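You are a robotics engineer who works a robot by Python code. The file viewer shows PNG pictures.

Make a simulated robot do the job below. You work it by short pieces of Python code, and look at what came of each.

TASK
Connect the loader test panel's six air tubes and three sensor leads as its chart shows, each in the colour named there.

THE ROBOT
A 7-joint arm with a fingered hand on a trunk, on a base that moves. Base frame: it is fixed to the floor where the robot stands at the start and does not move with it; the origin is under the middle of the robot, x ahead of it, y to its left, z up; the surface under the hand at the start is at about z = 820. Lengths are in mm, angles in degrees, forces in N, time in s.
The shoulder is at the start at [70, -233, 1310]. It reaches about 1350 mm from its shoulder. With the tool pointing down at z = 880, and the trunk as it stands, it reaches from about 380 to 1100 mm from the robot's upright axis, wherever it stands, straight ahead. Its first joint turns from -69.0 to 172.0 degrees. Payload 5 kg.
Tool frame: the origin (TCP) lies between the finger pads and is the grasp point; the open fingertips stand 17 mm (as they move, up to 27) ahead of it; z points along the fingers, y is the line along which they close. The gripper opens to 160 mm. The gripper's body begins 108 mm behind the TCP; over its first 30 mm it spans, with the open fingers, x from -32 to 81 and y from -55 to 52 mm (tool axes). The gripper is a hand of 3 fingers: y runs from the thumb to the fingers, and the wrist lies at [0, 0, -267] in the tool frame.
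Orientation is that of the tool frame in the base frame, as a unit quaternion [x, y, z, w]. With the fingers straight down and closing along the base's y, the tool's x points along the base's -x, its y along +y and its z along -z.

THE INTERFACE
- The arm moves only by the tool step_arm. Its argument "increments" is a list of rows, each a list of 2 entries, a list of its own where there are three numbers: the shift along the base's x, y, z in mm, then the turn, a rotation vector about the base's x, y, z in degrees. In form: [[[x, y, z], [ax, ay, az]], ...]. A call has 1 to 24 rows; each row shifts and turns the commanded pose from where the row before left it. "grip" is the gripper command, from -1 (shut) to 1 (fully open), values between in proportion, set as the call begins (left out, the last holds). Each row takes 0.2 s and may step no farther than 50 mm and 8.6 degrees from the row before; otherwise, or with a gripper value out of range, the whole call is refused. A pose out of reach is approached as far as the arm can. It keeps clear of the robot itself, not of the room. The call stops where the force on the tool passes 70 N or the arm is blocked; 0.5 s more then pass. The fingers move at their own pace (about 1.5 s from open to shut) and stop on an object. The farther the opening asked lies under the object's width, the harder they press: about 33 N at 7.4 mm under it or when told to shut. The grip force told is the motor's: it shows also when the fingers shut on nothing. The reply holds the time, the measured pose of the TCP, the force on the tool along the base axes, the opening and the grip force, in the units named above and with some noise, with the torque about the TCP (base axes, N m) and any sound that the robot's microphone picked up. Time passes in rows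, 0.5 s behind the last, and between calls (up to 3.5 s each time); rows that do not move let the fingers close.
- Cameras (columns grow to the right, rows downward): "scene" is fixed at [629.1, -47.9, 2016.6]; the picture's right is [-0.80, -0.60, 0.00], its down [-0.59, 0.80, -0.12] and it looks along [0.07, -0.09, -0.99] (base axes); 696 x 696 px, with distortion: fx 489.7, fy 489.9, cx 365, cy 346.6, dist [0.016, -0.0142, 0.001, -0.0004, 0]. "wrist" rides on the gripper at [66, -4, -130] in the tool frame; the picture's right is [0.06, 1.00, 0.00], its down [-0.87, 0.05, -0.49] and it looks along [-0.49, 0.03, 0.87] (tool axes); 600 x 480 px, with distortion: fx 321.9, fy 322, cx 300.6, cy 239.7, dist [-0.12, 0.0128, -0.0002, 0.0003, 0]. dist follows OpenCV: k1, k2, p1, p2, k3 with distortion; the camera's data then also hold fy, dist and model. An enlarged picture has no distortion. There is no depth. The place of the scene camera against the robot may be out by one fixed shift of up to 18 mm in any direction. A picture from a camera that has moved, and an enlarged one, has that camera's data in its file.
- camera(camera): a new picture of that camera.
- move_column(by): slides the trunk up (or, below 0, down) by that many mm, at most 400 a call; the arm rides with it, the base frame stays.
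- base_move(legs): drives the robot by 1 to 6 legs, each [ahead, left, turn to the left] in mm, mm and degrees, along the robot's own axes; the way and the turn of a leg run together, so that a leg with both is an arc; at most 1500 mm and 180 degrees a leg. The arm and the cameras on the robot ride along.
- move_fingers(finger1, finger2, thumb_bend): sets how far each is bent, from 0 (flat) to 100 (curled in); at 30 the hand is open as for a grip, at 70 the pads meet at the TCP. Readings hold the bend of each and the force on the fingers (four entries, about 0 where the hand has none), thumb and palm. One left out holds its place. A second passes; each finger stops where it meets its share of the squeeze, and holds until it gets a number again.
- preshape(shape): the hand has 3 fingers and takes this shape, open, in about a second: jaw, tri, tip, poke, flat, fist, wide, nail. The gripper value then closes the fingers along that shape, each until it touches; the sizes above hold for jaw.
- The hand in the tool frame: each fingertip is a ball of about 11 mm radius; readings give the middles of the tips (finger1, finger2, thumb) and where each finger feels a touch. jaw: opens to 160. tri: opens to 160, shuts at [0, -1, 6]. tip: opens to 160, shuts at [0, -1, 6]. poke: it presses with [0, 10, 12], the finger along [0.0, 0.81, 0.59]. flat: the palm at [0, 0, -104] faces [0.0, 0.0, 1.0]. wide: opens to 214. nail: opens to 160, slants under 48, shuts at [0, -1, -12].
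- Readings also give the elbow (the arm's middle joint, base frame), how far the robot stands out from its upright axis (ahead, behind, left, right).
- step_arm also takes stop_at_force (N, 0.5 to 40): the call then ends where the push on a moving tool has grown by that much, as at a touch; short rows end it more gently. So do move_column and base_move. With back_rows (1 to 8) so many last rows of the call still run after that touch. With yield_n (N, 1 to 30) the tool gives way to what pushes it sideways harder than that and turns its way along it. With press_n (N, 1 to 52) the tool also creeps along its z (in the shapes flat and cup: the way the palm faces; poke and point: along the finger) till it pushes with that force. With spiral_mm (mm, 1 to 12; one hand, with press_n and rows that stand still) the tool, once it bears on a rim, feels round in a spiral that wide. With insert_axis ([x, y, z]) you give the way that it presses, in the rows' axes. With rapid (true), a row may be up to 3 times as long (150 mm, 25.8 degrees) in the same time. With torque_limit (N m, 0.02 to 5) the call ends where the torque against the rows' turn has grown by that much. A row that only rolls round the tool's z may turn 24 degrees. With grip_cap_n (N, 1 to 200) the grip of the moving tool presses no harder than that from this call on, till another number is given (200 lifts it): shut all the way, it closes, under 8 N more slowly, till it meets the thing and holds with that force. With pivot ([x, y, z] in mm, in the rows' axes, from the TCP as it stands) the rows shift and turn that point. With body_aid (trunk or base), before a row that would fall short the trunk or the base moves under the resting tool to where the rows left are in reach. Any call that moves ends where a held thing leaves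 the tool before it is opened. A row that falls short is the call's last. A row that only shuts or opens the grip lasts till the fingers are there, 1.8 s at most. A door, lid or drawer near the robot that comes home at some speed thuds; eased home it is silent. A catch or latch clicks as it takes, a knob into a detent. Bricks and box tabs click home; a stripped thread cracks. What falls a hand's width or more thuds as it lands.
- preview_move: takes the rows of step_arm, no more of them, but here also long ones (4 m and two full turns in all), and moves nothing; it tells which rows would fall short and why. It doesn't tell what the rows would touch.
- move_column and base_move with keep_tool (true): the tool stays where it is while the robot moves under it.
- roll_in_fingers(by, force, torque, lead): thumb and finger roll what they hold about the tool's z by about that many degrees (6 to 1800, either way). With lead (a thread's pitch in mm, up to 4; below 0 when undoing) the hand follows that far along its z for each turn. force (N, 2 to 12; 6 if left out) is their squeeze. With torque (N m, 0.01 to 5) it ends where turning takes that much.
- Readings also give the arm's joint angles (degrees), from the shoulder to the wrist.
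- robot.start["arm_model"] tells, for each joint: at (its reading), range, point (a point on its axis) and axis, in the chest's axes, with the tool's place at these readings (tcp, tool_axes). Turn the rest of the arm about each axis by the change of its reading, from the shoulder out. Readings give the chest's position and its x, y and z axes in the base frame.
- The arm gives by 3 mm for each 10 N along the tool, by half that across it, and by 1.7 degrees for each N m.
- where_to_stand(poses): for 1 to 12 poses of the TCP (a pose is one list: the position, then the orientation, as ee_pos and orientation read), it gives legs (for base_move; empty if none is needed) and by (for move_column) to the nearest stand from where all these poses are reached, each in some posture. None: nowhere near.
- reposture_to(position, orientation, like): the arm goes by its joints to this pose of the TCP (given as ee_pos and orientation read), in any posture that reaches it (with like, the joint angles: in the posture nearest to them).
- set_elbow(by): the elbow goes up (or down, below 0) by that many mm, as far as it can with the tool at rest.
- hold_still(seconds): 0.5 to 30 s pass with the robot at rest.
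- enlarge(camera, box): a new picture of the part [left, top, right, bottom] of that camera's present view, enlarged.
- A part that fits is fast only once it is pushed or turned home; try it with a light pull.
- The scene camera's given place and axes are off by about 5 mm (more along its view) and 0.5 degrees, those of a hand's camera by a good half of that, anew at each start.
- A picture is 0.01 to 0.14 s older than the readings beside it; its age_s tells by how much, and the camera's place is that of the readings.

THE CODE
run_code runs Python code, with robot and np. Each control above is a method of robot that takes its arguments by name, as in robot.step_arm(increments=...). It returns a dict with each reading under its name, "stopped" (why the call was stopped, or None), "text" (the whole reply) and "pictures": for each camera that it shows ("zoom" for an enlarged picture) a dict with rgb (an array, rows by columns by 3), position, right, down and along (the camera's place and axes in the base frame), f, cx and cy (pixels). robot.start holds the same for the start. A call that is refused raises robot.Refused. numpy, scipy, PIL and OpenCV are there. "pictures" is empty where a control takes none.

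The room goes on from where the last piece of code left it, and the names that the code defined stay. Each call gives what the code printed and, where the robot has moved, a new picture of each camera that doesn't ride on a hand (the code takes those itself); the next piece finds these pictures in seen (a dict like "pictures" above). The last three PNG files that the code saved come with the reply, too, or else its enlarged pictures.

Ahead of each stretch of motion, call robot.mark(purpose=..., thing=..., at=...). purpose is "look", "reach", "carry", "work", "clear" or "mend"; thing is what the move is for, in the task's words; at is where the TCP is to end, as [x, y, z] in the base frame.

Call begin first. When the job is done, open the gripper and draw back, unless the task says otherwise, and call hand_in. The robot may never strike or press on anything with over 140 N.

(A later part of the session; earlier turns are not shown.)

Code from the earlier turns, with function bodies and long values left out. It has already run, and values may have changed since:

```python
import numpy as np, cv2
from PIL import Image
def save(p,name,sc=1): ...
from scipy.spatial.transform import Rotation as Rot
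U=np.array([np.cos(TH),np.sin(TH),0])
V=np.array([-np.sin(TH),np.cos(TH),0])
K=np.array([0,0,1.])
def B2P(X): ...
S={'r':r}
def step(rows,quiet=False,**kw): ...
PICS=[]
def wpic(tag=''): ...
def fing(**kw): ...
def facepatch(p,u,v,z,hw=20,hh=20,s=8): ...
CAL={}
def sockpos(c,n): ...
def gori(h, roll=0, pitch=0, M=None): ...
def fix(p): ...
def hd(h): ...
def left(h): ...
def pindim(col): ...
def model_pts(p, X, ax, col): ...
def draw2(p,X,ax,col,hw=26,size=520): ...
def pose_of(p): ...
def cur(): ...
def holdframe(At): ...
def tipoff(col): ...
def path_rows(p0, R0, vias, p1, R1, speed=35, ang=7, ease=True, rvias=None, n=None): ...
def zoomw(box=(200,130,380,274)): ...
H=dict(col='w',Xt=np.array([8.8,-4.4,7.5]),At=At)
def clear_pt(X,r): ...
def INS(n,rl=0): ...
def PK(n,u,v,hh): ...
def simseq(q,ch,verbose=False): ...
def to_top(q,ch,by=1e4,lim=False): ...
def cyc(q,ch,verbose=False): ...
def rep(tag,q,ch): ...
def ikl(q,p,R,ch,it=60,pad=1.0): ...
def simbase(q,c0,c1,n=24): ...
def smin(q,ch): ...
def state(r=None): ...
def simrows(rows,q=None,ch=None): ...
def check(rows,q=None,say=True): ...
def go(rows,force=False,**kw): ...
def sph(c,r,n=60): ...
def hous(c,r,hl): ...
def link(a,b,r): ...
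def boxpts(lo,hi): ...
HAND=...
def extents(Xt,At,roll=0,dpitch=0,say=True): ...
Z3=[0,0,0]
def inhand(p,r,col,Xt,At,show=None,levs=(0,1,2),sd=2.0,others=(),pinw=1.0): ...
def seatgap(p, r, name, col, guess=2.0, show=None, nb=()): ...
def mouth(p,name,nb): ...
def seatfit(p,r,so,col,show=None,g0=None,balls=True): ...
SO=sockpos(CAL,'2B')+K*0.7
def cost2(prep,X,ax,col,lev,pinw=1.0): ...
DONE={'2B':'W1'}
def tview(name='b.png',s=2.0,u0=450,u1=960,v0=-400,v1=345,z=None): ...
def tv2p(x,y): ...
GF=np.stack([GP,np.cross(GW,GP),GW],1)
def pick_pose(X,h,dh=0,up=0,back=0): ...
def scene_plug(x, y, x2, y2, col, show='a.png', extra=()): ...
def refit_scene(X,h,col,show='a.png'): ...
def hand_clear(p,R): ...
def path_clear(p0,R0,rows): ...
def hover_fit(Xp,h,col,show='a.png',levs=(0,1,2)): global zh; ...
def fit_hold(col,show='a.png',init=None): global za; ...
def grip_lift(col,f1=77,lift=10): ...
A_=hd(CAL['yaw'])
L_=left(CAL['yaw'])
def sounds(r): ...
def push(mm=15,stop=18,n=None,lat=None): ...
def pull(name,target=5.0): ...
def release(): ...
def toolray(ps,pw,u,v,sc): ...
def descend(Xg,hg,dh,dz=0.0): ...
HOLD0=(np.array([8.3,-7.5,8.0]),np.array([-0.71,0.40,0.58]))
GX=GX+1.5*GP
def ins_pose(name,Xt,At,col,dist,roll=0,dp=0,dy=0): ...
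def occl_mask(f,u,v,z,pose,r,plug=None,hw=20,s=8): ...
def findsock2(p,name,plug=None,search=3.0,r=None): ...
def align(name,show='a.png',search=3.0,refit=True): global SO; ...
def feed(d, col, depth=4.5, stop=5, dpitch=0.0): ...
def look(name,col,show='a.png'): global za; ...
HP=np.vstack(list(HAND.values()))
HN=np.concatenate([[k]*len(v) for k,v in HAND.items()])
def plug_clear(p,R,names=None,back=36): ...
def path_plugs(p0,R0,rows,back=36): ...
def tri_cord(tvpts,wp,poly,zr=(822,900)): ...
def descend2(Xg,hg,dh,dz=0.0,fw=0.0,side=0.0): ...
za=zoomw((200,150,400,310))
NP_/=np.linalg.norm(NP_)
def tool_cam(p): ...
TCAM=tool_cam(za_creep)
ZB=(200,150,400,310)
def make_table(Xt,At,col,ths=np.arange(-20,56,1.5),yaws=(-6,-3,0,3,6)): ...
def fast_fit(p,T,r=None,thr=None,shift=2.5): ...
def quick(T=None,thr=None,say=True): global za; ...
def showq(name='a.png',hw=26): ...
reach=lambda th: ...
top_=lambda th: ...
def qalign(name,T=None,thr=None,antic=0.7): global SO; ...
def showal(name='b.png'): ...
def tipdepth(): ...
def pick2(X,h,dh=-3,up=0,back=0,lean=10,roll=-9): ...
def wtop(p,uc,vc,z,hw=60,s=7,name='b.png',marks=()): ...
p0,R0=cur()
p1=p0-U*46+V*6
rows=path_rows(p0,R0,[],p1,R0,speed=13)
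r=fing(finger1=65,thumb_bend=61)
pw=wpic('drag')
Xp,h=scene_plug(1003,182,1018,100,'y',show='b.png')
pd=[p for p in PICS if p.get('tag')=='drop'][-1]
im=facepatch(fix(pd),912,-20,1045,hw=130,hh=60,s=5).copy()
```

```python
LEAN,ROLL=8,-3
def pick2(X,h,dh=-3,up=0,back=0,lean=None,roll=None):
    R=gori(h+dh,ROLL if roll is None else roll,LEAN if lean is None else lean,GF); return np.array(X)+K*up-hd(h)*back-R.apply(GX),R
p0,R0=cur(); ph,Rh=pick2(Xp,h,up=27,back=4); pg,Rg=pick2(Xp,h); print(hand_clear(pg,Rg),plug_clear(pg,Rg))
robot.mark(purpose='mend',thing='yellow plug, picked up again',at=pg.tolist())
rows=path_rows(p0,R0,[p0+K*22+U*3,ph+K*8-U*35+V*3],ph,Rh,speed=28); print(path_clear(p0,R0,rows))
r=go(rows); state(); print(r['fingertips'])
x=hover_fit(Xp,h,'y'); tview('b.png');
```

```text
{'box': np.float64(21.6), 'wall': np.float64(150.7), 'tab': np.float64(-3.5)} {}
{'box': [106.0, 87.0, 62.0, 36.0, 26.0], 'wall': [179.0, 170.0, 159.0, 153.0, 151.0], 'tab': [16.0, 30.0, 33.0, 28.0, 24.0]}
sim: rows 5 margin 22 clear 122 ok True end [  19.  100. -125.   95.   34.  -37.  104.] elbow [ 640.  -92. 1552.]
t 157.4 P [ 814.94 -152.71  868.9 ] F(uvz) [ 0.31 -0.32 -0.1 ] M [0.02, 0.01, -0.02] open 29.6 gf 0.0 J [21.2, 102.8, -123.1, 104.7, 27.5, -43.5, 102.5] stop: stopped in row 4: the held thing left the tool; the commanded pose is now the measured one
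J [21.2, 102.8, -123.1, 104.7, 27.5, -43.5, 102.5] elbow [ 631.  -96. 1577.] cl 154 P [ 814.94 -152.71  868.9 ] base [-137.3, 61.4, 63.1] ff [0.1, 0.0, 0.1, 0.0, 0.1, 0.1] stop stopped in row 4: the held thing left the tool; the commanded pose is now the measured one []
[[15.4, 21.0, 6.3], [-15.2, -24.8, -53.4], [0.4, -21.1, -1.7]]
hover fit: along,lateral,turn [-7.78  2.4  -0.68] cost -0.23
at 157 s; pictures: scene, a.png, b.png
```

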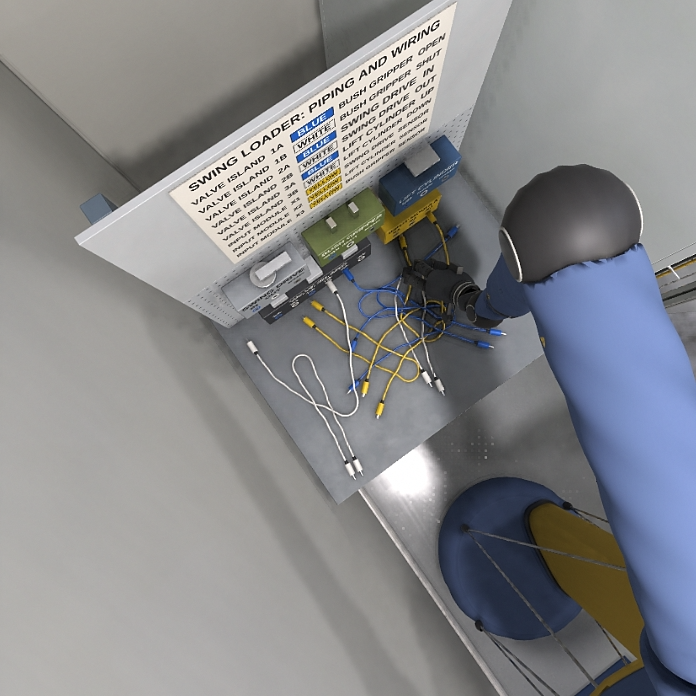

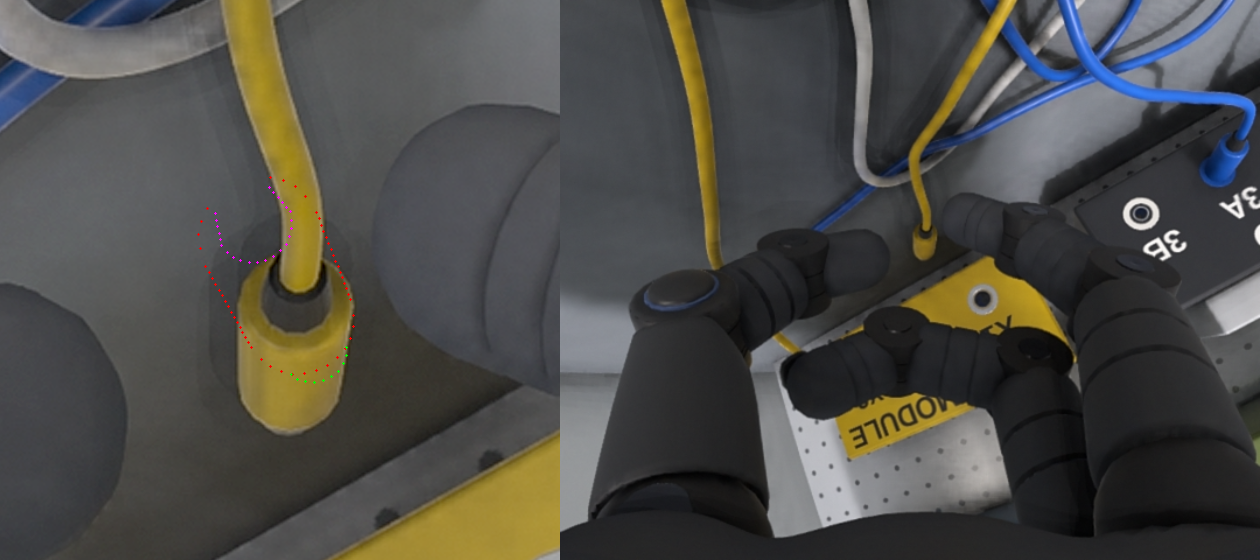

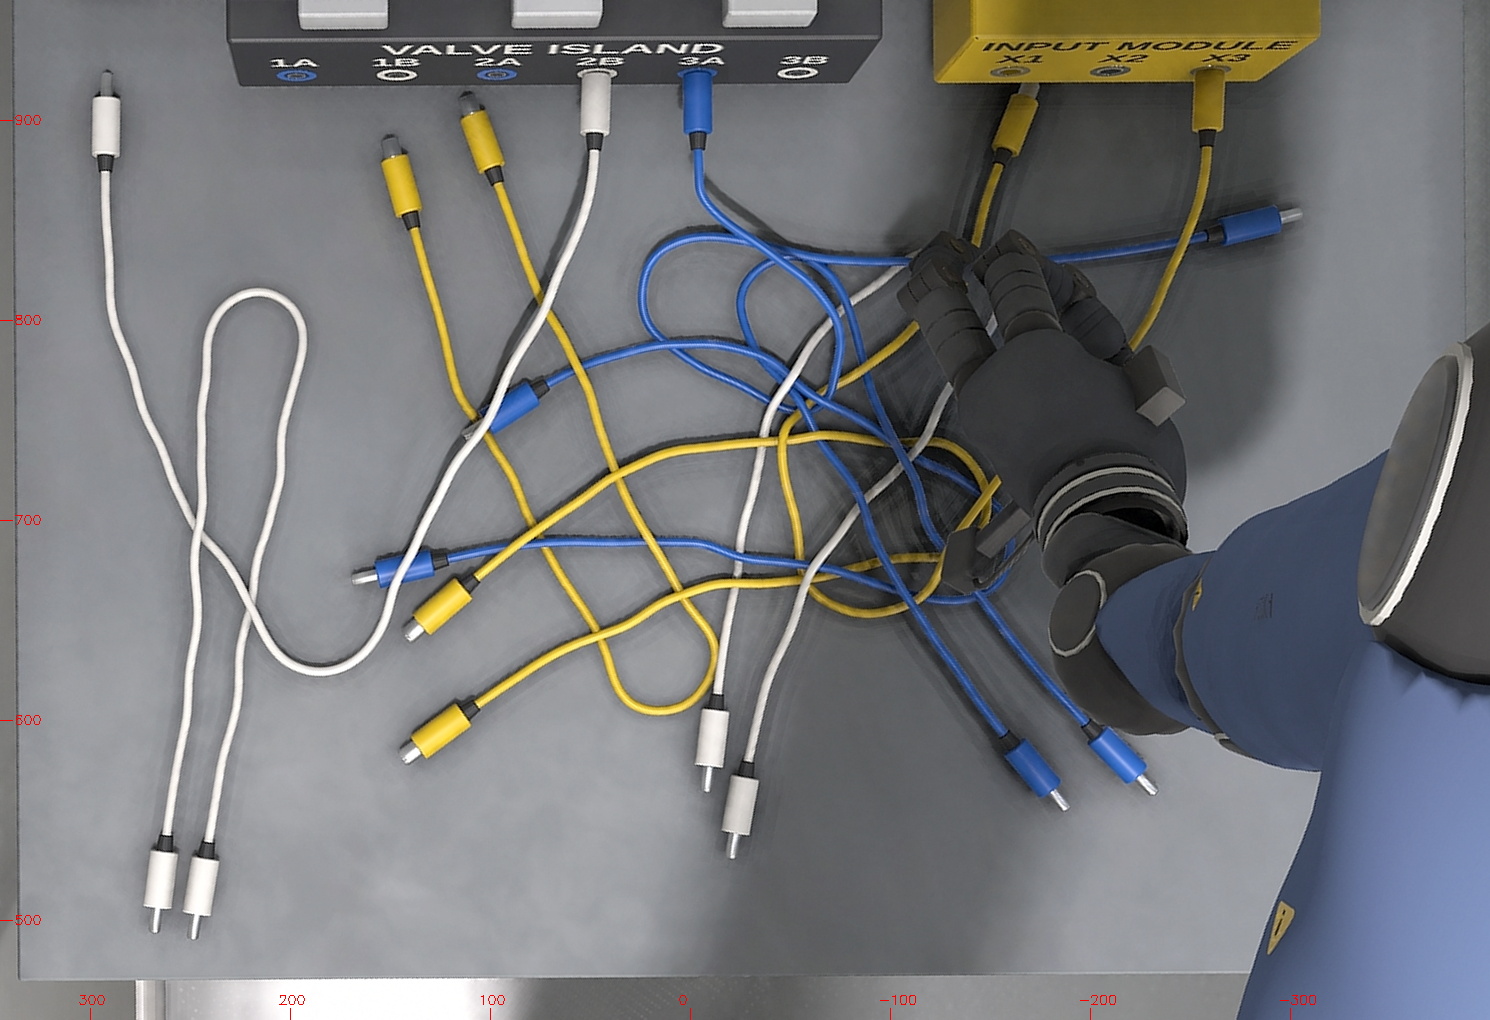

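```python
Xp,h=scene_plug(1003,163,1032,85,'y',show='b.png')
p0,R0=cur(); ph,Rh=pick2(Xp,h,up=26,back=5); pg,Rg=pick2(Xp,h); print(hand_clear(pg,Rg),plug_clear(pg,Rg))
robot.mark(purpose='mend',thing='yellow plug, picked up again',at=pg.tolist())
rows=path_rows(p0,R0,[],ph,Rh,speed=28); print(path_clear(p0,R0,rows))
r=go(rows); state(); print(r['fingertips'])
x=hover_fit(Xp,h,'y')
```

```text
plug [ 897.47 -162.19  826.63] heading rel -21.8
{'box': np.float64(5.8), 'wall': np.float64(163.9), 'tab': np.float64(-3.5)} {}
{'box': [72.0, 46.0, 21.0, 10.0], 'wall': [168.0, 167.0, 166.0, 166.0], 'tab': [28.0, 26.0, 23.0, 22.0]}
sim: rows 4 margin 24 clear 132 ok True end [  24.  102. -122.   97.   16.  -40.  117.] elbow [ 634. -106. 1568.]
t 158.7 P [ 888.64 -165.65  864.6 ] F(uvz) [0.29 0.09 0.1 ] M [-0.03, -0.01, -0.02] open 29.6 gf 0.1 J [23.6, 102.1, -121.3, 96.8, 17.2, -39.8, 117.0] stop: None
J [23.6, 102.1, -121.3, 96.8, 17.2, -39.8, 117.0] elbow [ 630.  -97. 1569.] cl 133 P [ 888.64 -165.65  864.6 ] base [-137.3, 61.5, 63.1] ff [0.0, 0.0, 0.1, 0.0, 0.1, 0.0] stop None []
[[15.4, 21.0, 6.3], [-15.2, -24.8, -53.4], [0.4, -21.1, -1.7]]
hover fit: along,lateral,turn [-4.31 -1.11 -0.49] cost -0.318
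at 159 s; pictures: scene, b.png, a.png
```

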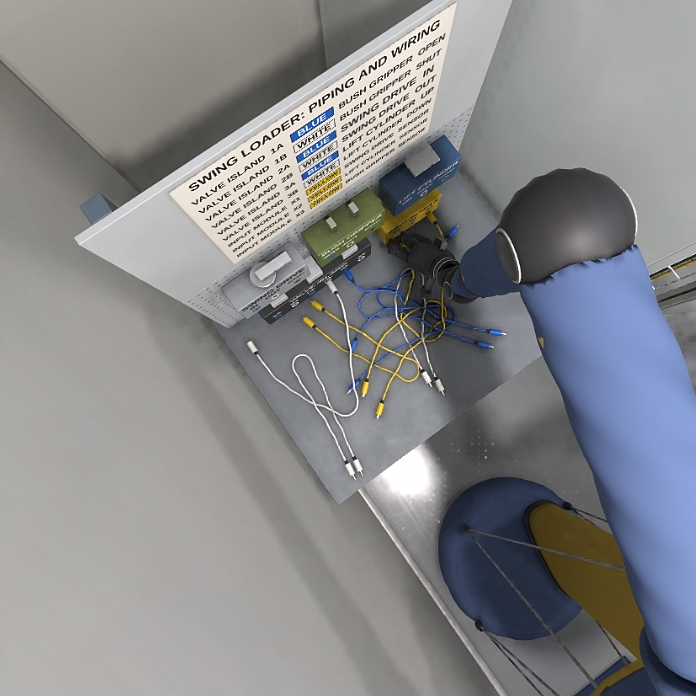

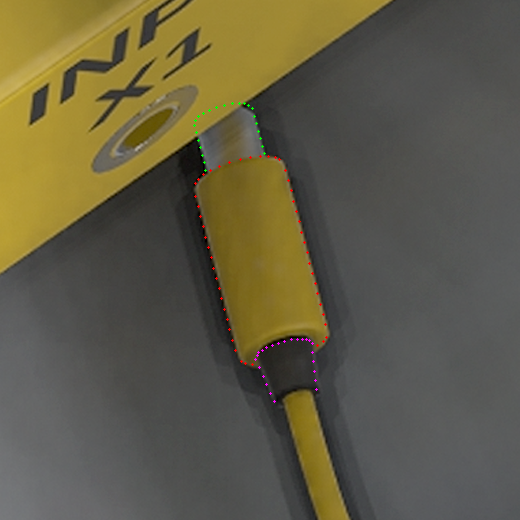

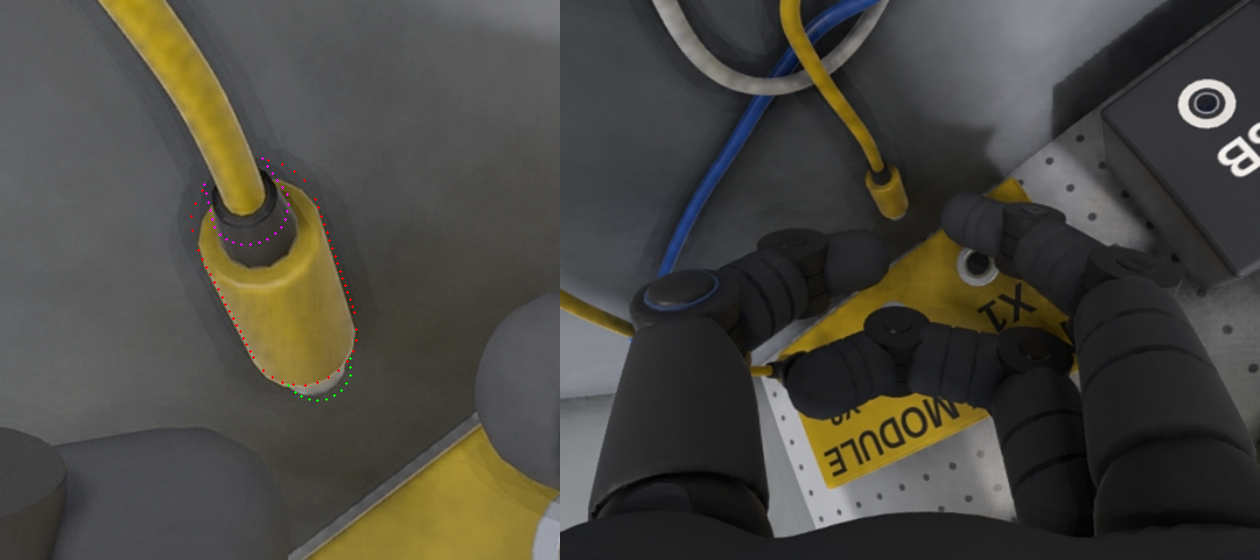

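```python
SH={'f1tip':(0,14.5,4.5),'f1d':(0,14,4.5),'f1mid':(0,11,3),'f1m':(0,7,2),'f1p':(0,4,1)}
HPO=np.vstack([v+np.array(SH.get(k,(0,0,0))) for k,v in HAND.items()])
BOXES=((-73,228,850,931),(-273,-118,850,931),(77,244,1000,1081),(-108,57,1000,1081),(-300,-134,1000,1081))
def box_clear(p,R,P=None):
    P=HPO if P is None else P; u,v,z=B2P(p+R.apply(P)).T; best=(99,None)
    for v0,v1,z0,z1 in BOXES:
        dd=np.linalg.norm(np.maximum(np.stack([912-u,np.maximum(v0-v,v-v1),np.maximum(z0-z,z-z1)],1),0),axis=1); i=dd.argmin()
        if dd[i]<best[0]: best=(round(float(dd[i]),1),str(HN[i]))
    return best
def plug_clear(p,R,names=None,back=36,P=None):
    Q=p+R.apply(HPO if P is None else P); o={}
    for nme in (names or DONE):
        s=sockpos(CAL,nme); d=Q-s; a=np.clip(d@A_,-back,0); dd=np.linalg.norm(d-a[:,None]*A_,axis=1)-np.where(a<-28,4,7); i=np.argmin(dd)
        if dd[i]<25: o[nme]=(round(float(dd[i]),1),str(HN[i]))
    return o
Xg=Xp+x[1]*left(h)
for dh in (-3,2,6):
    for back in (0,2.5):
        print(dh,back,[box_clear(*pick2(Xg,h,dh,up=up,back=back)) for up in (0,6,13)])
print(box_clear(*cur()))
```

```text
-3 0 [(0.0, 'f1d'), (0.0, 'f1d'), (0.0, 'f1d')]
-3 2.5 [(0.0, 'f1d'), (0.0, 'f1d'), (0.0, 'f1d')]
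2 0 [(0.0, 'f1d'), (0.0, 'f1d'), (0.0, 'f1d')]
2 2.5 [(1.8, 'f1d'), (1.8, 'f1d'), (1.8, 'f1d')]
6 0 [(1.9, 'f1d'), (1.9, 'f1d'), (1.9, 'f1d')]
6 2.5 [(4.2, 'f1d'), (4.2, 'f1d'), (4.2, 'f1d')]
(1.9, 'f1d')
at 159 s; pictures: none, as the robot has not moved
```

```python
def descend3(Xg,hg,dh=-3,back=0,dz=1.0,fw=0.0,side=0.0,lean=None,roll=None):
    pg,Rg=pick2(Xg,hg,dh,up=dz,back=back,lean=lean,roll=roll); p0,R0=cur(); up0=p0[2]-pg[2]; rows=[]; pts=[]
    if up0>36: pts.append(pg+K*(up0+12)/2+hd(hg)*fw+left(hg)*side)
    pts+=[pg+K*13+hd(hg)*fw*.6+left(hg)*side*.5,pg+K*4+hd(hg)*fw*.1,pg]
    rv=np.degrees((Rg*R0.inv()).as_rotvec()); n=len(pts)-2
    if np.linalg.norm(rv)/n>8: pts=[(p0+pts[0])/2]+pts; n+=1
    a=p0
    for i,b in enumerate(pts): rows.append([(b-a).tolist(),(rv/n).tolist() if i<n else Z3]); a=b
    r=go(rows); t,R=cur(); e=t-pg
    print('vs plan along,left,z',np.round([e@hd(hg),e@left(hg),e[2]],1),'ff',r['finger forces'],[None if q is None else B2P(t+R.apply(q)).round() for q in r.get('touch',[])])
    return r
r=descend3(Xg,h,dh=5,back=2,fw=-2)
z1=zoomw(ZB); save(z1,'b.png')
if np.linalg.norm(r['contact_force'])<9:
    r=fing(finger1=77); print(r.get('touch'))
    if r['finger forces'][0]>5 and r['finger forces'][4]>5:
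        robot.mark(purpose='carry',thing='yellow lead to GRIPPER SENSOR',at=ins_pose('GS',*HOLD0,'y',8)[0].tolist())
        r=step([[(K*3-hd(h)*2).tolist(),Z3],[(K*6-hd(h)*8).tolist(),Z3],[(K*2-hd(h)*6).tolist(),Z3]]); print('ff',r['finger forces'],r['fingertips'],r.get('touch'))
        r=fing(thumb_bend=66); print(r.get('touch'))
        X,ax=fit_hold('y',init=(np.array([7.5,0,10.]),np.array([-.65,.37,.66])))
```

```text
sim: rows 3 margin 22 clear 129 ok True end [  21.   98. -125.   93.   29.  -38.  110.] elbow [ 643.  -89. 1531.]
t 159.7 P [ 893.71 -167.09  840.8 ] F(uvz) [-0.73 -0.02  1.4 ] M [-0.02, 0.03, 0.02] open 29.3 gf 0.3 J [20.4, 98.0, -124.7, 92.6, 28.2, -38.1, 110.1] stop: None
vs plan along,left,z [-0.5  1.1  1.9] ff [0.1, 0.0, 0.0, 0.1, 0.9, 0.1] [None, None, array([ 865., -200.,  820.])]
t 160.8 bend [73.0, 100.0, 64.0] tips [[14.6, 5.1, 0.6], [-15.2, -24.8, -53.4], [-0.5, -15.0, -3.7]] ff [17.9, 0.0, 0.0, 0.0, 18.7, 0.0] gf 18.3 F(uvz) [-0.63  0.01  1.4 ] stop None
[[12.5, 0.8, 4.7], None, [6.1, -9.3, 2.2]]
t 161.8 P [ 878.72 -161.12  853.  ] F(uvz) [ 1.03 -0.62  0.1 ] M [-0.01, -0.02, -0.02] open 10.7 gf 17.5 J [20.4, 99.5, -123.8, 95.6, 28.4, -39.2, 108.2] stop: None
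ff [17.0, 0.1, 0.0, 0.1, 17.8, 0.1] [[14.6, 5.1, 0.6], [-15.2, -24.8, -53.4], [-0.5, -15.0, -3.7]] [[11.7, 1.1, 4.2], None, [6.3, -8.8, 1.4]]
t 162.6 bend [71.0, 100.0, 68.0] tips [[15.0, 8.6, 1.4], [-15.2, -24.8, -53.4], [0.3, -10.4, -2.5]] ff [22.1, 0.0, 0.1, 0.1, 24.1, 0.0] gf 23.5 F(uvz) [ 0.3   0.72 -0.2 ] stop None
[[13.3, 5.6, 3.9], None, [6.2, -4.5, 3.4]]
hold [5.72 2.62 8.84] [-0.71  0.38  0.59] cost -0.295 tip [ 906.48 -158.29  846.59] ax [ 0.98 -0.13  0.13]
at 163 s; pictures: scene, b.png, a.png
```

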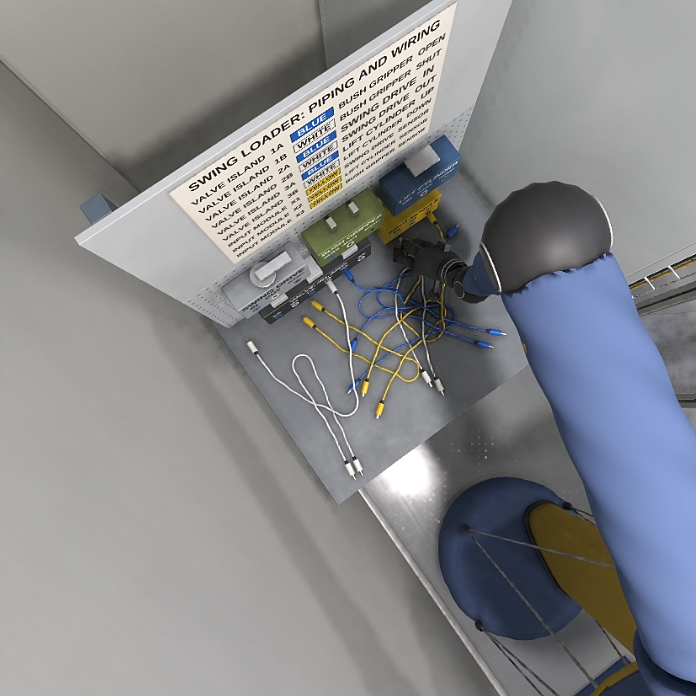

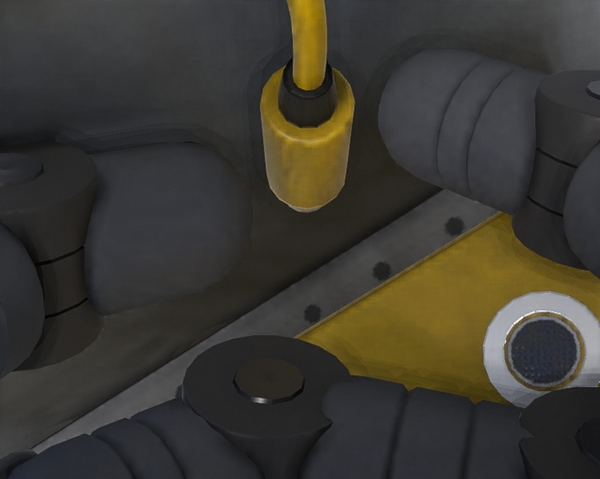

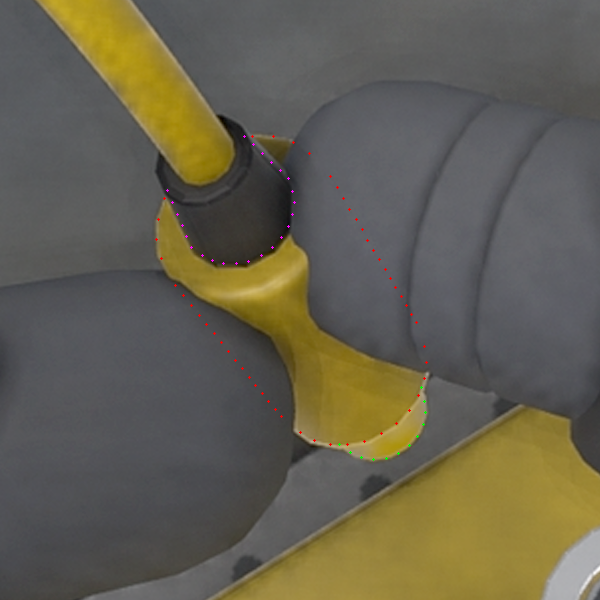

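```python
def seat_clear(name,R,Xt):
    return box_clear(sockpos(CAL,name)-A_*14-R.apply(Xt),R,HP)[0]
def yp(ax): return np.degrees([np.arcsin(ax@L_),np.arcsin(ax[2])])
def relax(keep=0.0):
    F=np.array(S['r']['contact_force']); f=-(F@A_)
    if f>3: step([[(-A_*(f-keep)*.7).tolist(),Z3]])
def carry_rows(name,vias,creep=6,roll=0,dist=7,speed=30,rvias=None,ang=7):
    t,R=pose_of(za); col=H['col']; At=Rot.from_rotvec(-NP_*np.radians(creep)).apply(H['At']); dp=0
    while dp<12 and seat_clear(name,gori(CAL['yaw'],roll,dp,holdframe(At)),H['Xt'])<4: dp+=1
    p1,R1=ins_pose(name,H['Xt'],At,col,dist,roll,dp); p1=p1-K*1.0
    return path_rows(t,R,vias(t,p1),p1,R1,speed=speed,rvias=rvias,ang=ang)
def insert(name,T,antic=0.6,maxp=16):
    col=H['col']; d=qalign(name,T,thr=(-20,35),antic=antic); yaw,pit=yp(H['ax']); t,R=pose_of(za)
    if min(S['r']['finger forces'][0],S['r']['finger forces'][4])<5: print('grip lost?'); return None
    dp=pit+antic*1.5
    while dp>-3 and seat_clear(name,Rot.from_rotvec(L_*np.radians(dp))*R,H['Xt'])<3.5: dp-=1
    dp=min(dp,11.)
    print('turn hand down by',round(dp,1),'left to the hole',round(pit-dp,1))
    if np.linalg.norm(d-A_*(d@A_))>9 or abs(pit-dp)>maxp or abs(yaw)>9 or d@A_<2: print('not fed'); return None
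    feed(d,col,depth=4.5,stop=7,dpitch=dp); quick(T,thr=(-20,35)); e=tipdepth(); yaw,pit=yp(H['ax'])
    if e@A_<1.5 or np.linalg.norm(e-A_*(e@A_))>2.0 or abs(pit)>11: relax(); print('not pushed'); return None
    lat=K*np.radians(pit)*20
    sn=push(mm=(tipoff(col)-14-e@A_)+11,stop=19,lat=lat)
    if not sn: relax()
    return sn
TB=make_table(H['Xt'],H['At'],'y',ths=np.arange(-15,40,1.5))
quick(TB,thr=(-10,20))
rows=carry_rows('GS',lambda a,b:[a+K*30-A_*7+L_*8,b-K*55-A_*8-L_*12])
r=go(rows)
sn=insert('GS',TB); print('snap',sn)
if sn: F=pull('GS',target=9)
else: showq('a.png')
showal('b.png'); state()
```

```text
quick: Xt [5.72 2.62 8.84] th [0. 0.] cost -0.29 yaw,pitch [-7.6  7.6]
sim: rows 8 margin 24 clear 126 ok True end [  17.  122. -107.  106.   18.  -11.  102.] elbow [ 570. -132. 1747.]
t 164.7 P [ 880.24  -83.47 1030.1 ] F(uvz) [ 0.01  0.32 -1.1 ] M [-0.03, -0.05, 0.05] open 10.2 gf 22.6 J [18.7, 122.1, -107.8, 105.6, 16.6, -10.8, 101.4] stop: None
quick: Xt [5.62 2.87 8.78] th [4.48 2.84] cost -0.31 yaw,pitch [ 2.8 -1.1]
socket fit doubtful [-0.    1.71 -2.8 ]
socket off [0. 0. 0.] q 1.45 socket-tip [ 7.25 -2.49  3.89]
turn hand down by -0.2 left to the hole -0.9
t 166.8 P [ 886.2   -84.42 1034.5 ] F(uvz) [-1.74  0.19 -0.3 ] M [-0.01, 0.0, -0.01] open 9.7 gf 23.1 J [18.7, 122.5, -106.7, 105.6, 14.4, -11.5, 103.9] stop: stopped in row 7: the force on the tool changed by as much as was asked; the commanded pose now lies on the row's line, as far along as the tool got
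moved [ 6.3 -3.7  5.6] depth -0.9 [] ff [21.5, 0.0, 0.1, 0.1, 23.5, 0.0]
quick: Xt [5.64 2.85 8.79] th [11.53  3.79] cost -0.33 yaw,pitch [-0.5  6.2]
tip - socket (depth,left,up) [-1.09 -1.55  4.74]
not pushed
snap None
J [18.7, 122.5, -106.7, 105.6, 14.4, -11.5, 103.9] elbow [ 563. -127. 1751.] cl 130 P [ 886.2   -84.42 1034.5 ] base [-137.3, 61.5, 63.1] ff [21.5, 0.0, 0.1, 0.1, 23.5, 0.0] stop stopped in row 7: the force on the tool changed by as much as was asked; the commanded pose now lies on the row's line, as far along as the tool got []
at 167 s; pictures: scene, a.png, b.png
```

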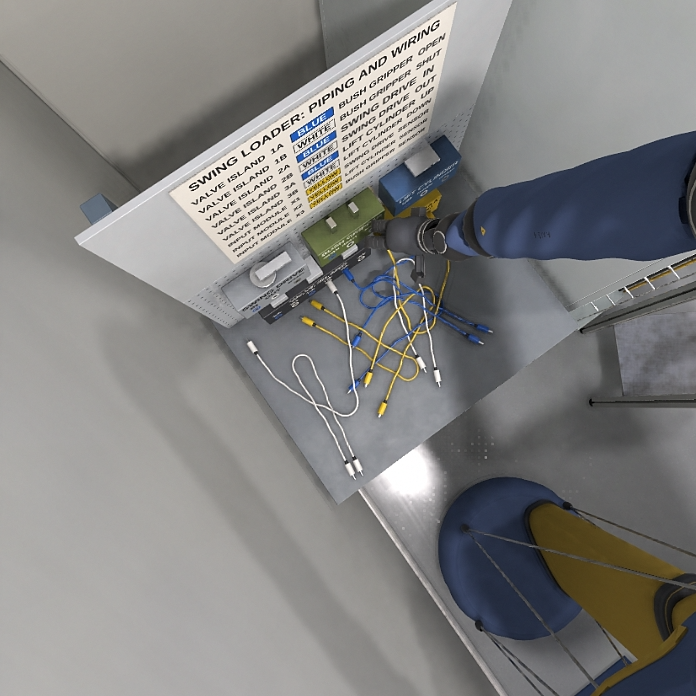

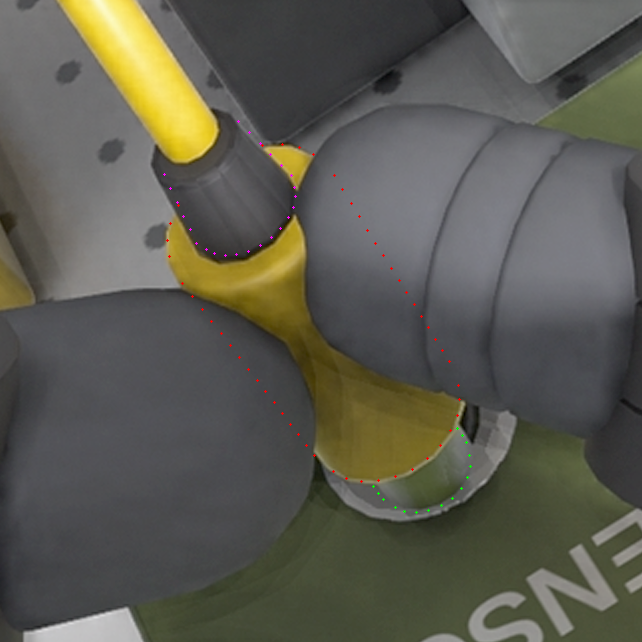

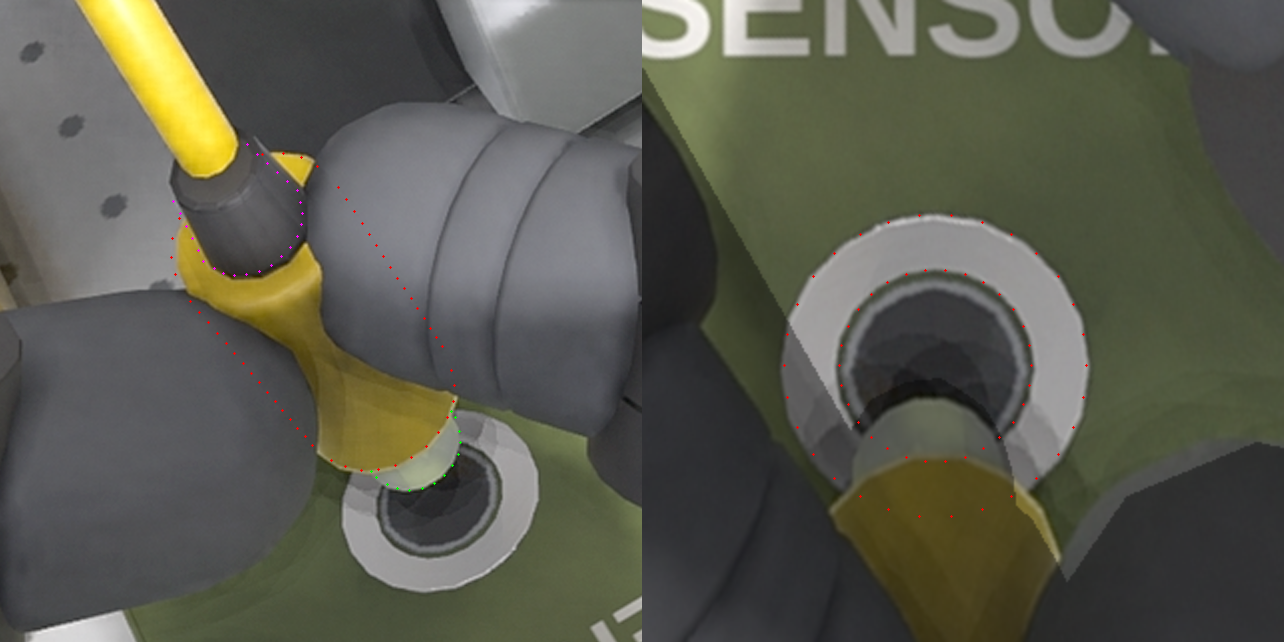

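```python
def make_table(Xt,At,col,ths=np.arange(-15,40,1.5),yaws=(-6,-3,0,3,6),off=None):
    if off is None:
        ft=np.array(S['r']['fingertips']); off=float(np.clip((np.array(Xt)-(ft[0]+ft[2])/2)@At,0,9))
    T=dict(Xt=np.array(Xt),col=col,At=[],q=[],n=[],w=[],k=None,th=[],X=[],off=off); piv=T['Xt']-off*np.array(At)
    for th in ths:
        a=Rot.from_rotvec(-NP_*np.radians(th)).apply(At); e=NP_-a*(a@NP_); e/=np.linalg.norm(e)
        for y in yaws:
            b=a*np.cos(np.radians(y))+e*np.sin(np.radians(y)); P=model_pts(TCAM,piv+off*b,b,col)
            w=[m.astype(float) for _,_,m in P]; w[0][-12:]*=2.5
            T['X'].append(piv+off*b); T['At'].append(b); T['th'].append((th,y)); T['q'].append(np.vstack([x[0] for x in P])); T['n'].append(np.vstack([x[1] for x in P])); T['w'].append(np.concatenate(w))
    T['k']=np.concatenate([[i]*len(x[0]) for i,x in enumerate(P)]); T['piv']=piv
    for k in ('At','q','n','w','th'): T[k]=np.array(T[k],np.float32)
    return T
_ff=fast_fit
def fast_fit(p,T,r=None,thr=None,shift=2.5,_ff=_ff):
    Xt,At,tt,c=_ff(p,T,r,thr,shift); return Xt-T['Xt']+T['piv']+T['off']*At,At,tt,c
def qalign(name,T=None,thr=None,antic=0.7):
    global SO
    t,R,X,ax=quick(T,thr); s=sockpos(CAL,name)+SOFF; SO,q,im=findsock2(za,name,(X,ax,H['col']),3.25)
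    if q<0.45: print('socket fit doubtful',B2P(SO-s)); SO=s
    d=SO-(X+ax*tipoff(H['col'])); print('socket off',B2P(SO-sockpos(CAL,name)),'q',round(q,2),'socket-tip',np.round([d@A_,d@L_,d[2]],2))
    S['al']=(za,X,ax,im); return d-K*antic
def restage(name,T,dist=4.5,antic=0.8):
    t,R,X,ax=quick(T,thr=(-15,38)); yaw,pit=yp(ax); dp=pit+2
    while dp>-3 and seat_clear(name,Rot.from_rotvec(L_*np.radians(dp))*R,H['Xt'])<3.5: dp-=1
    tip=X+ax*tipoff(H['col']); d=sockpos(CAL,name)+SOFF-A_*dist-K*antic-tip; al=d@A_; lat=d-A_*al; rv=L_*dp-K*yaw
    print('restage',np.round([al,lat@L_,lat[2]],1),'dp',round(dp,1))
    return step([[(A_*al*.8+lat*.2).tolist(),(rv*.3).tolist()],[(A_*al*.2+lat*.5).tolist(),(rv*.4).tolist()],[(lat*.3).tolist(),(rv*.3).tolist()]],pivot=(tip-t).tolist())
SOFF=L_*1.2-K*2.0
TB=make_table(np.array([5.72,2.62,8.84]),np.array([-.71,.38,.59])/np.linalg.norm([-.71,.38,.59]),'y',off=8.)
print(fast_fit(za,TB),fast_fit(S['al'][0],TB))
r=restage('GS',TB)
sn=insert('GS',TB,antic=0.7); print('snap',sn)
if sn: F=pull('GS',target=9)
else: showq('a.png')
showal('b.png'); state()
```

```text
(array([5.9 , 2.89, 7.98]), array([-0.78,  0.46,  0.43]), array([10.46,  3.  ]), -0.3490728585964912) (array([5.59, 3.  , 8.46]), array([-0.75,  0.4 ,  0.53]), array([3.99, 0.02]), -0.3156165176322644)
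quick: Xt [6.28 2.84 7.49] th [16.24  6.  ] cost -0.4 yaw,pitch [ 0.8 11.3]
restage [ -2.    2.  -10.5] dp 5.3
t 171.6 P [ 885.45  -80.04 1026.5 ] F(uvz) [-0.88  0.46 -0.5 ] M [-0.02, -0.02, -0.05] open 9.6 gf 23.3 J [18.0, 122.1, -104.7, 103.5, 10.8, -5.5, 107.1] stop: None
quick: Xt [6.24 2.99 7.28] th [17.97  6.  ] cost -0.42 yaw,pitch [-0.7  7.8]
socket off [ 0.    1.51 -1.81] q 1.44 socket-tip [ 3.23 -1.55  1.32]
turn hand down by -0.2 left to the hole 8.0
t 174.0 P [ 890.72  -82.47 1027.2 ] F(uvz) [0.39 0.44 0.  ] M [0.01, -0.03, -0.01] open 9.6 gf 23.9 J [18.2, 121.9, -105.2, 102.6, 11.6, -4.6, 106.5] stop: stopped in row 7: the force on the tool changed by as much as was asked; the commanded pose now lies on the row's line, as far along as the tool got
moved [ 7.2 -2.6  1.6] depth 3.9 [] ff [23.8, 0.0, 0.1, 0.0, 24.9, 0.1]
quick: Xt [6.11 2.72 6.94] th [20.48  6.  ] cost -0.44 yaw,pitch [-0.5 10.3]
tip - socket (depth,left,up) [ 3.61 -1.62  1.5 ]
not pushed
snap None
J [18.2, 121.9, -105.2, 102.6, 11.6, -4.6, 106.5] elbow [ 565. -123. 1749.] cl 115 P [ 890.72  -82.47 1027.2 ] base [-137.3, 61.5, 63.1] ff [23.8, 0.0, 0.1, 0.0, 24.9, 0.1] stop stopped in row 7: the force on the tool changed by as much as was asked; the commanded pose now lies on the row's line, as far along as the tool got []
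at 174 s; pictures: scene, a.png, b.png
```

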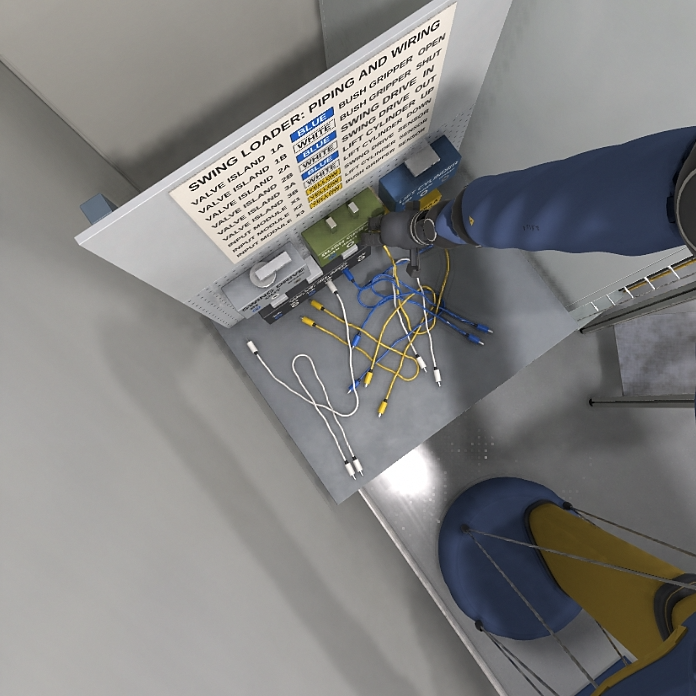

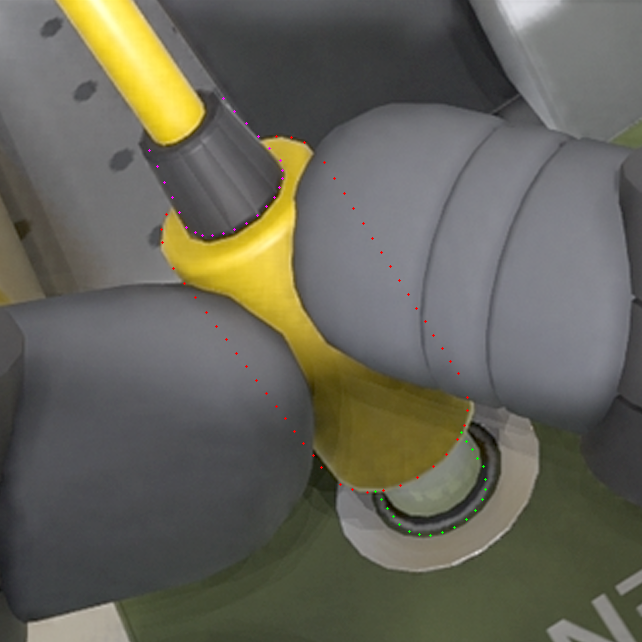

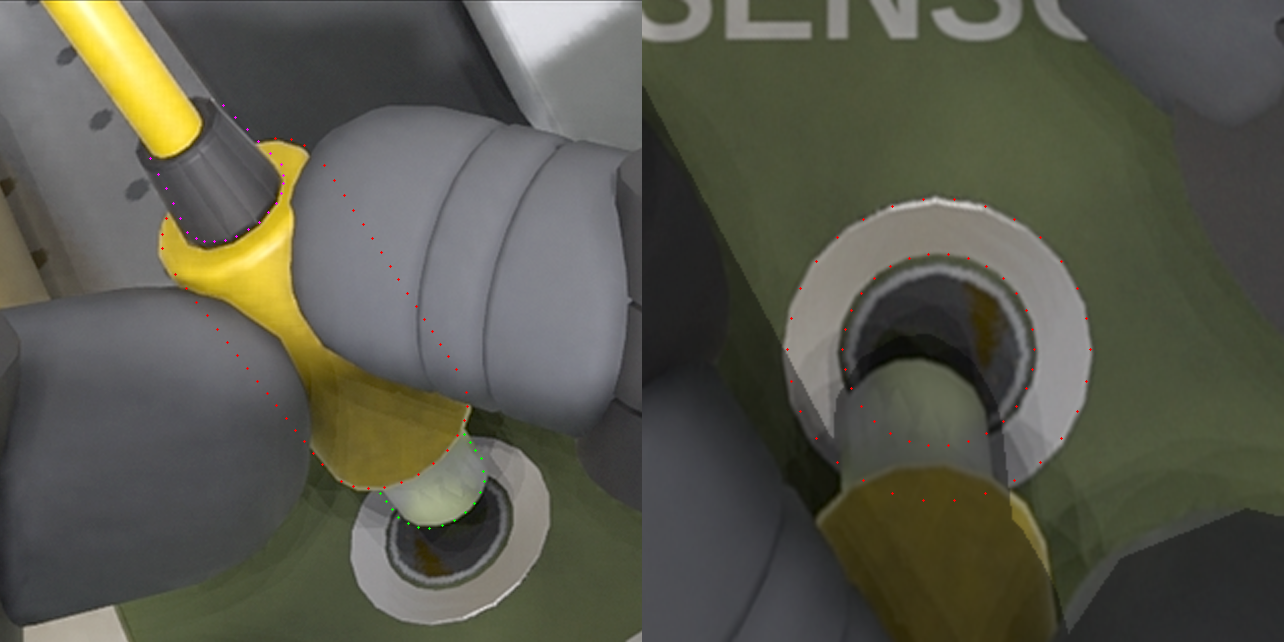

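```python
def push2(col,depth,pit,lever=26,stop=19,extra=11,latl=0.):
    t0=cur()[0]; rem=pindim(col)[1]-depth+extra; lift=K*np.radians(pit)*lever+L_*latl; rows=[]
    if np.linalg.norm(lift)>1.5: rows=[[(A_*1.2+lift*w).tolist(),Z3] for w in (.4,.35,.25)]; rem-=3.6; lift=lift*0
    n=int(np.ceil(rem/2.2)); rows+=[[(A_*rem/n+lift/n).tolist(),Z3]]*n
    r=step(rows,stop_at_force=stop); mv=cur()[0]-t0
    print('moved',np.round([mv@A_,mv@L_,mv[2]],1),sounds(r),'ff',r['finger forces'],r['fingertips'][0],r['fingertips'][2])
    return any('snap' in s or 'click' in s for s in sounds(r))
quick(TB,thr=(5,38)); e=tipdepth(); yaw,pit=yp(H['ax'])
sn=None
if e@A_>1.5 and pit<15:
    sn=push2('y',3.0,pit-1)
    if sn: F=pull('GS',target=9)
    else: relax()
print('snap',sn); quick(TB,thr=(-10,38)); showq('a.png'); state()
```

```text
quick: Xt [6.11 2.71 6.92] th [20.61  6.  ] cost -0.44 yaw,pitch [-0.6 10.4]
tip - socket (depth,left,up) [ 3.59 -1.65  1.56]
t 176.2 P [ 894.38  -79.43 1029.5 ] F(uvz) [0.48 4.45 2.1 ] M [0.08, -0.39, 0.01] open 11.4 gf 14.9 J [18.4, 121.9, -105.0, 102.0, 11.5, -3.5, 106.5] stop: stopped in row 8: the force on the tool changed by as much as was asked; the commanded pose now lies on the row's line, as far along as the tool got
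moved [3.  4.1 2.2] [] ff [14.5, 6.4, 0.1, 0.0, 8.0, 0.0] [14.1, 4.3, 0.0] [-0.4, -17.0, -4.0]
snap False
quick: Xt [4.31 0.68 7.92] th [ 5.01 -5.66] cost -0.3 yaw,pitch [-7.5 -7.8]
J [18.4, 121.9, -105.0, 102.0, 11.5, -3.5, 106.5] elbow [ 565. -124. 1747.] cl 113 P [ 894.38  -79.43 1029.5 ] base [-137.1, 61.4, 63.1] ff [14.5, 6.4, 0.1, 0.0, 8.0, 0.0] stop stopped in row 8: the force on the tool changed by as much as was asked; the commanded pose now lies on the row's line, as far along as the tool got []
at 176 s; pictures: scene, a.png
```

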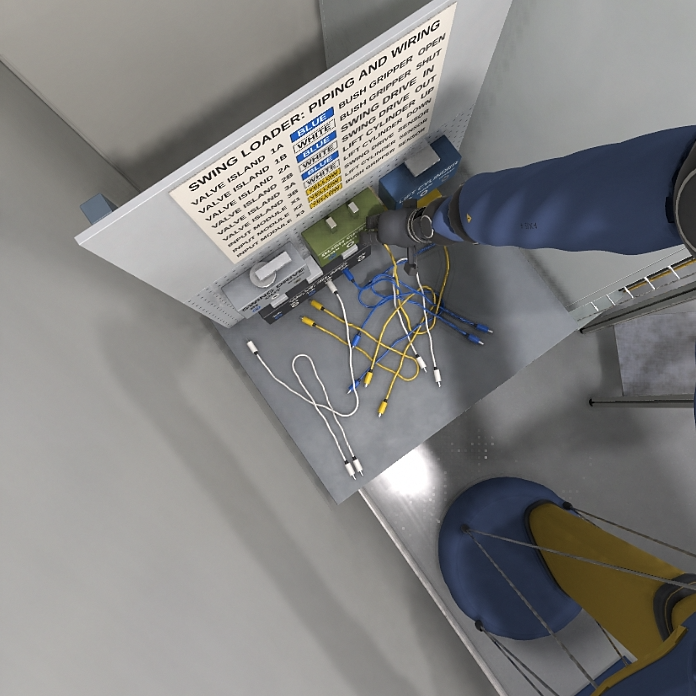

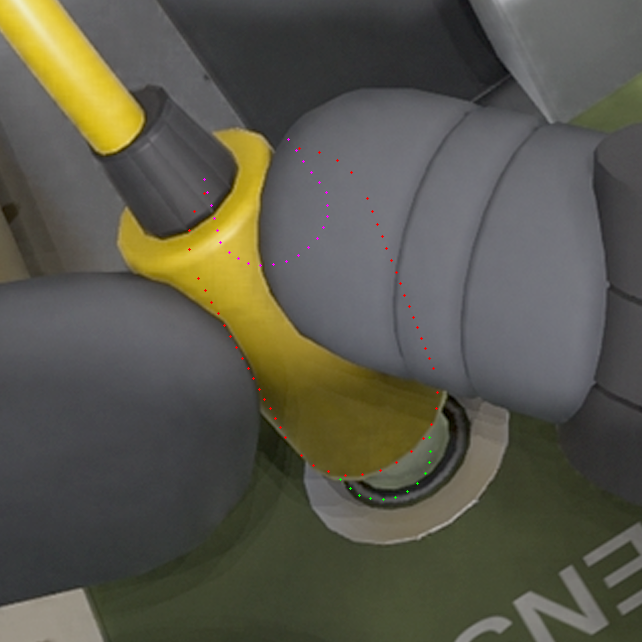

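```python
print(S['r']['text']); t,R=pose_of(za)
for q in S['r']['touch']: print(None if q is None else (B2P(t+R.apply(q)), B2P(t+R.apply(q)-SO)))
Xs,q,im=findsock2(za,'GS',(H['X'],H['ax'],'y'),3.5); print(B2P(Xs-sockpos(CAL,'GS')),q)
x,X,ax=seatfit(za,S['r'],Xs,'y'); print(x,R.inv().apply(X-t),R.inv().apply(ax),'A in hand',R.inv().apply(A_))
Image.fromarray(np.hstack([draw2(fix(za),X,ax,'y',hw=24,size=642),im])).save('a.png')
for k in ('f2tip','f2d','f2mid','f2m','f1d'):
    Q=B2P(t+R.apply(HAND[k])-Xs); m=Q[:,2]<57; 
    if m.any(): i=np.where(m)[0][Q[m,0].argmax()]; print(k,Q[i].round(1),HAND[k][i].round(1))
```

```text
clock: 176.2
ee_pos: [829.1, -344.7, 1029.5]
orientation: [0.419, 0.877, 0.114, 0.205]
contact_force: [1.8, 4.1, 2.1]
moment: [0.08, -0.39, 0.01]
opening: 11.4
grip_force: 14.9
shape: fingers
bend: [74.0, 100.0, 63.0]
finger forces: [14.5, 6.4, 0.1, 0.0, 8.0, 0.0]
fingertips: [[14.1, 4.3, 0.0], [-14.9, -26.7, -54.4], [-0.4, -17.0, -4.0]]
touch: [[10.5, -1.0, 8.2], [-21.1, 32.9, -37.5], [6.9, -11.7, 2.8]]
joint angles: [18.4, 121.9, -105.0, 102.0, 11.5, -3.5, 106.5]
elbow: [501.3, -287.9, 1746.9]
joints allow a turn about the tool's z of: [110.0, -300.0]
trunk travel left (down, up): [-889.0, 51.0]
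robot x, y, heading: [-137.1, 61.4, 63.1]
stands out: [280.0, 280.0, 280.0, 1074.0]
chest position: [-129.3, 58.3, 1498.1]
chest axes: [[0.4542, 0.8909, -0.0006], [-0.8909, 0.4542, 0.0068], [0.0063, -0.0026, 1.0]]
stops so far: 1
stopped in row 8: the force on the tool changed by as much as was asked; the commanded pose now lies on the row's line, as far along as the tool got
(array([ 889.93,  -72.15, 1017.74]), array([-21.63,   2.37,  -4.27]))
(array([ 910.61,  -70.61, 1079.43]), array([-0.95,  3.9 , 57.42]))
(array([ 885.41,  -83.68, 1019.51]), array([-26.16,  -9.16,  -2.5 ]))
[ 0.    1.09 -0.97] 0.915400495051369
[ 5.09  3.33  8.97  0.16 -0.05] [ 5.57 -1.98  6.93] [-0.77  0.57  0.29] A in hand [-0.77  0.47  0.43]
f2tip [-15.  -21.6  44.6] [-21.9   1.1 -37.2]
f2d [ -8.7 -22.4  44.3] [-27.2   3.3 -34.2]
f2mid [-6.4 -1.3 55.7] [-19.9  25.6 -40. ]
f2m [-14.4  20.9  56.7] [ -1.2  40.  -40.6]
f1d [-6.5 25.5 27.1] [  3.2  36.3 -10.2]
at 176 s; pictures: a.png
```

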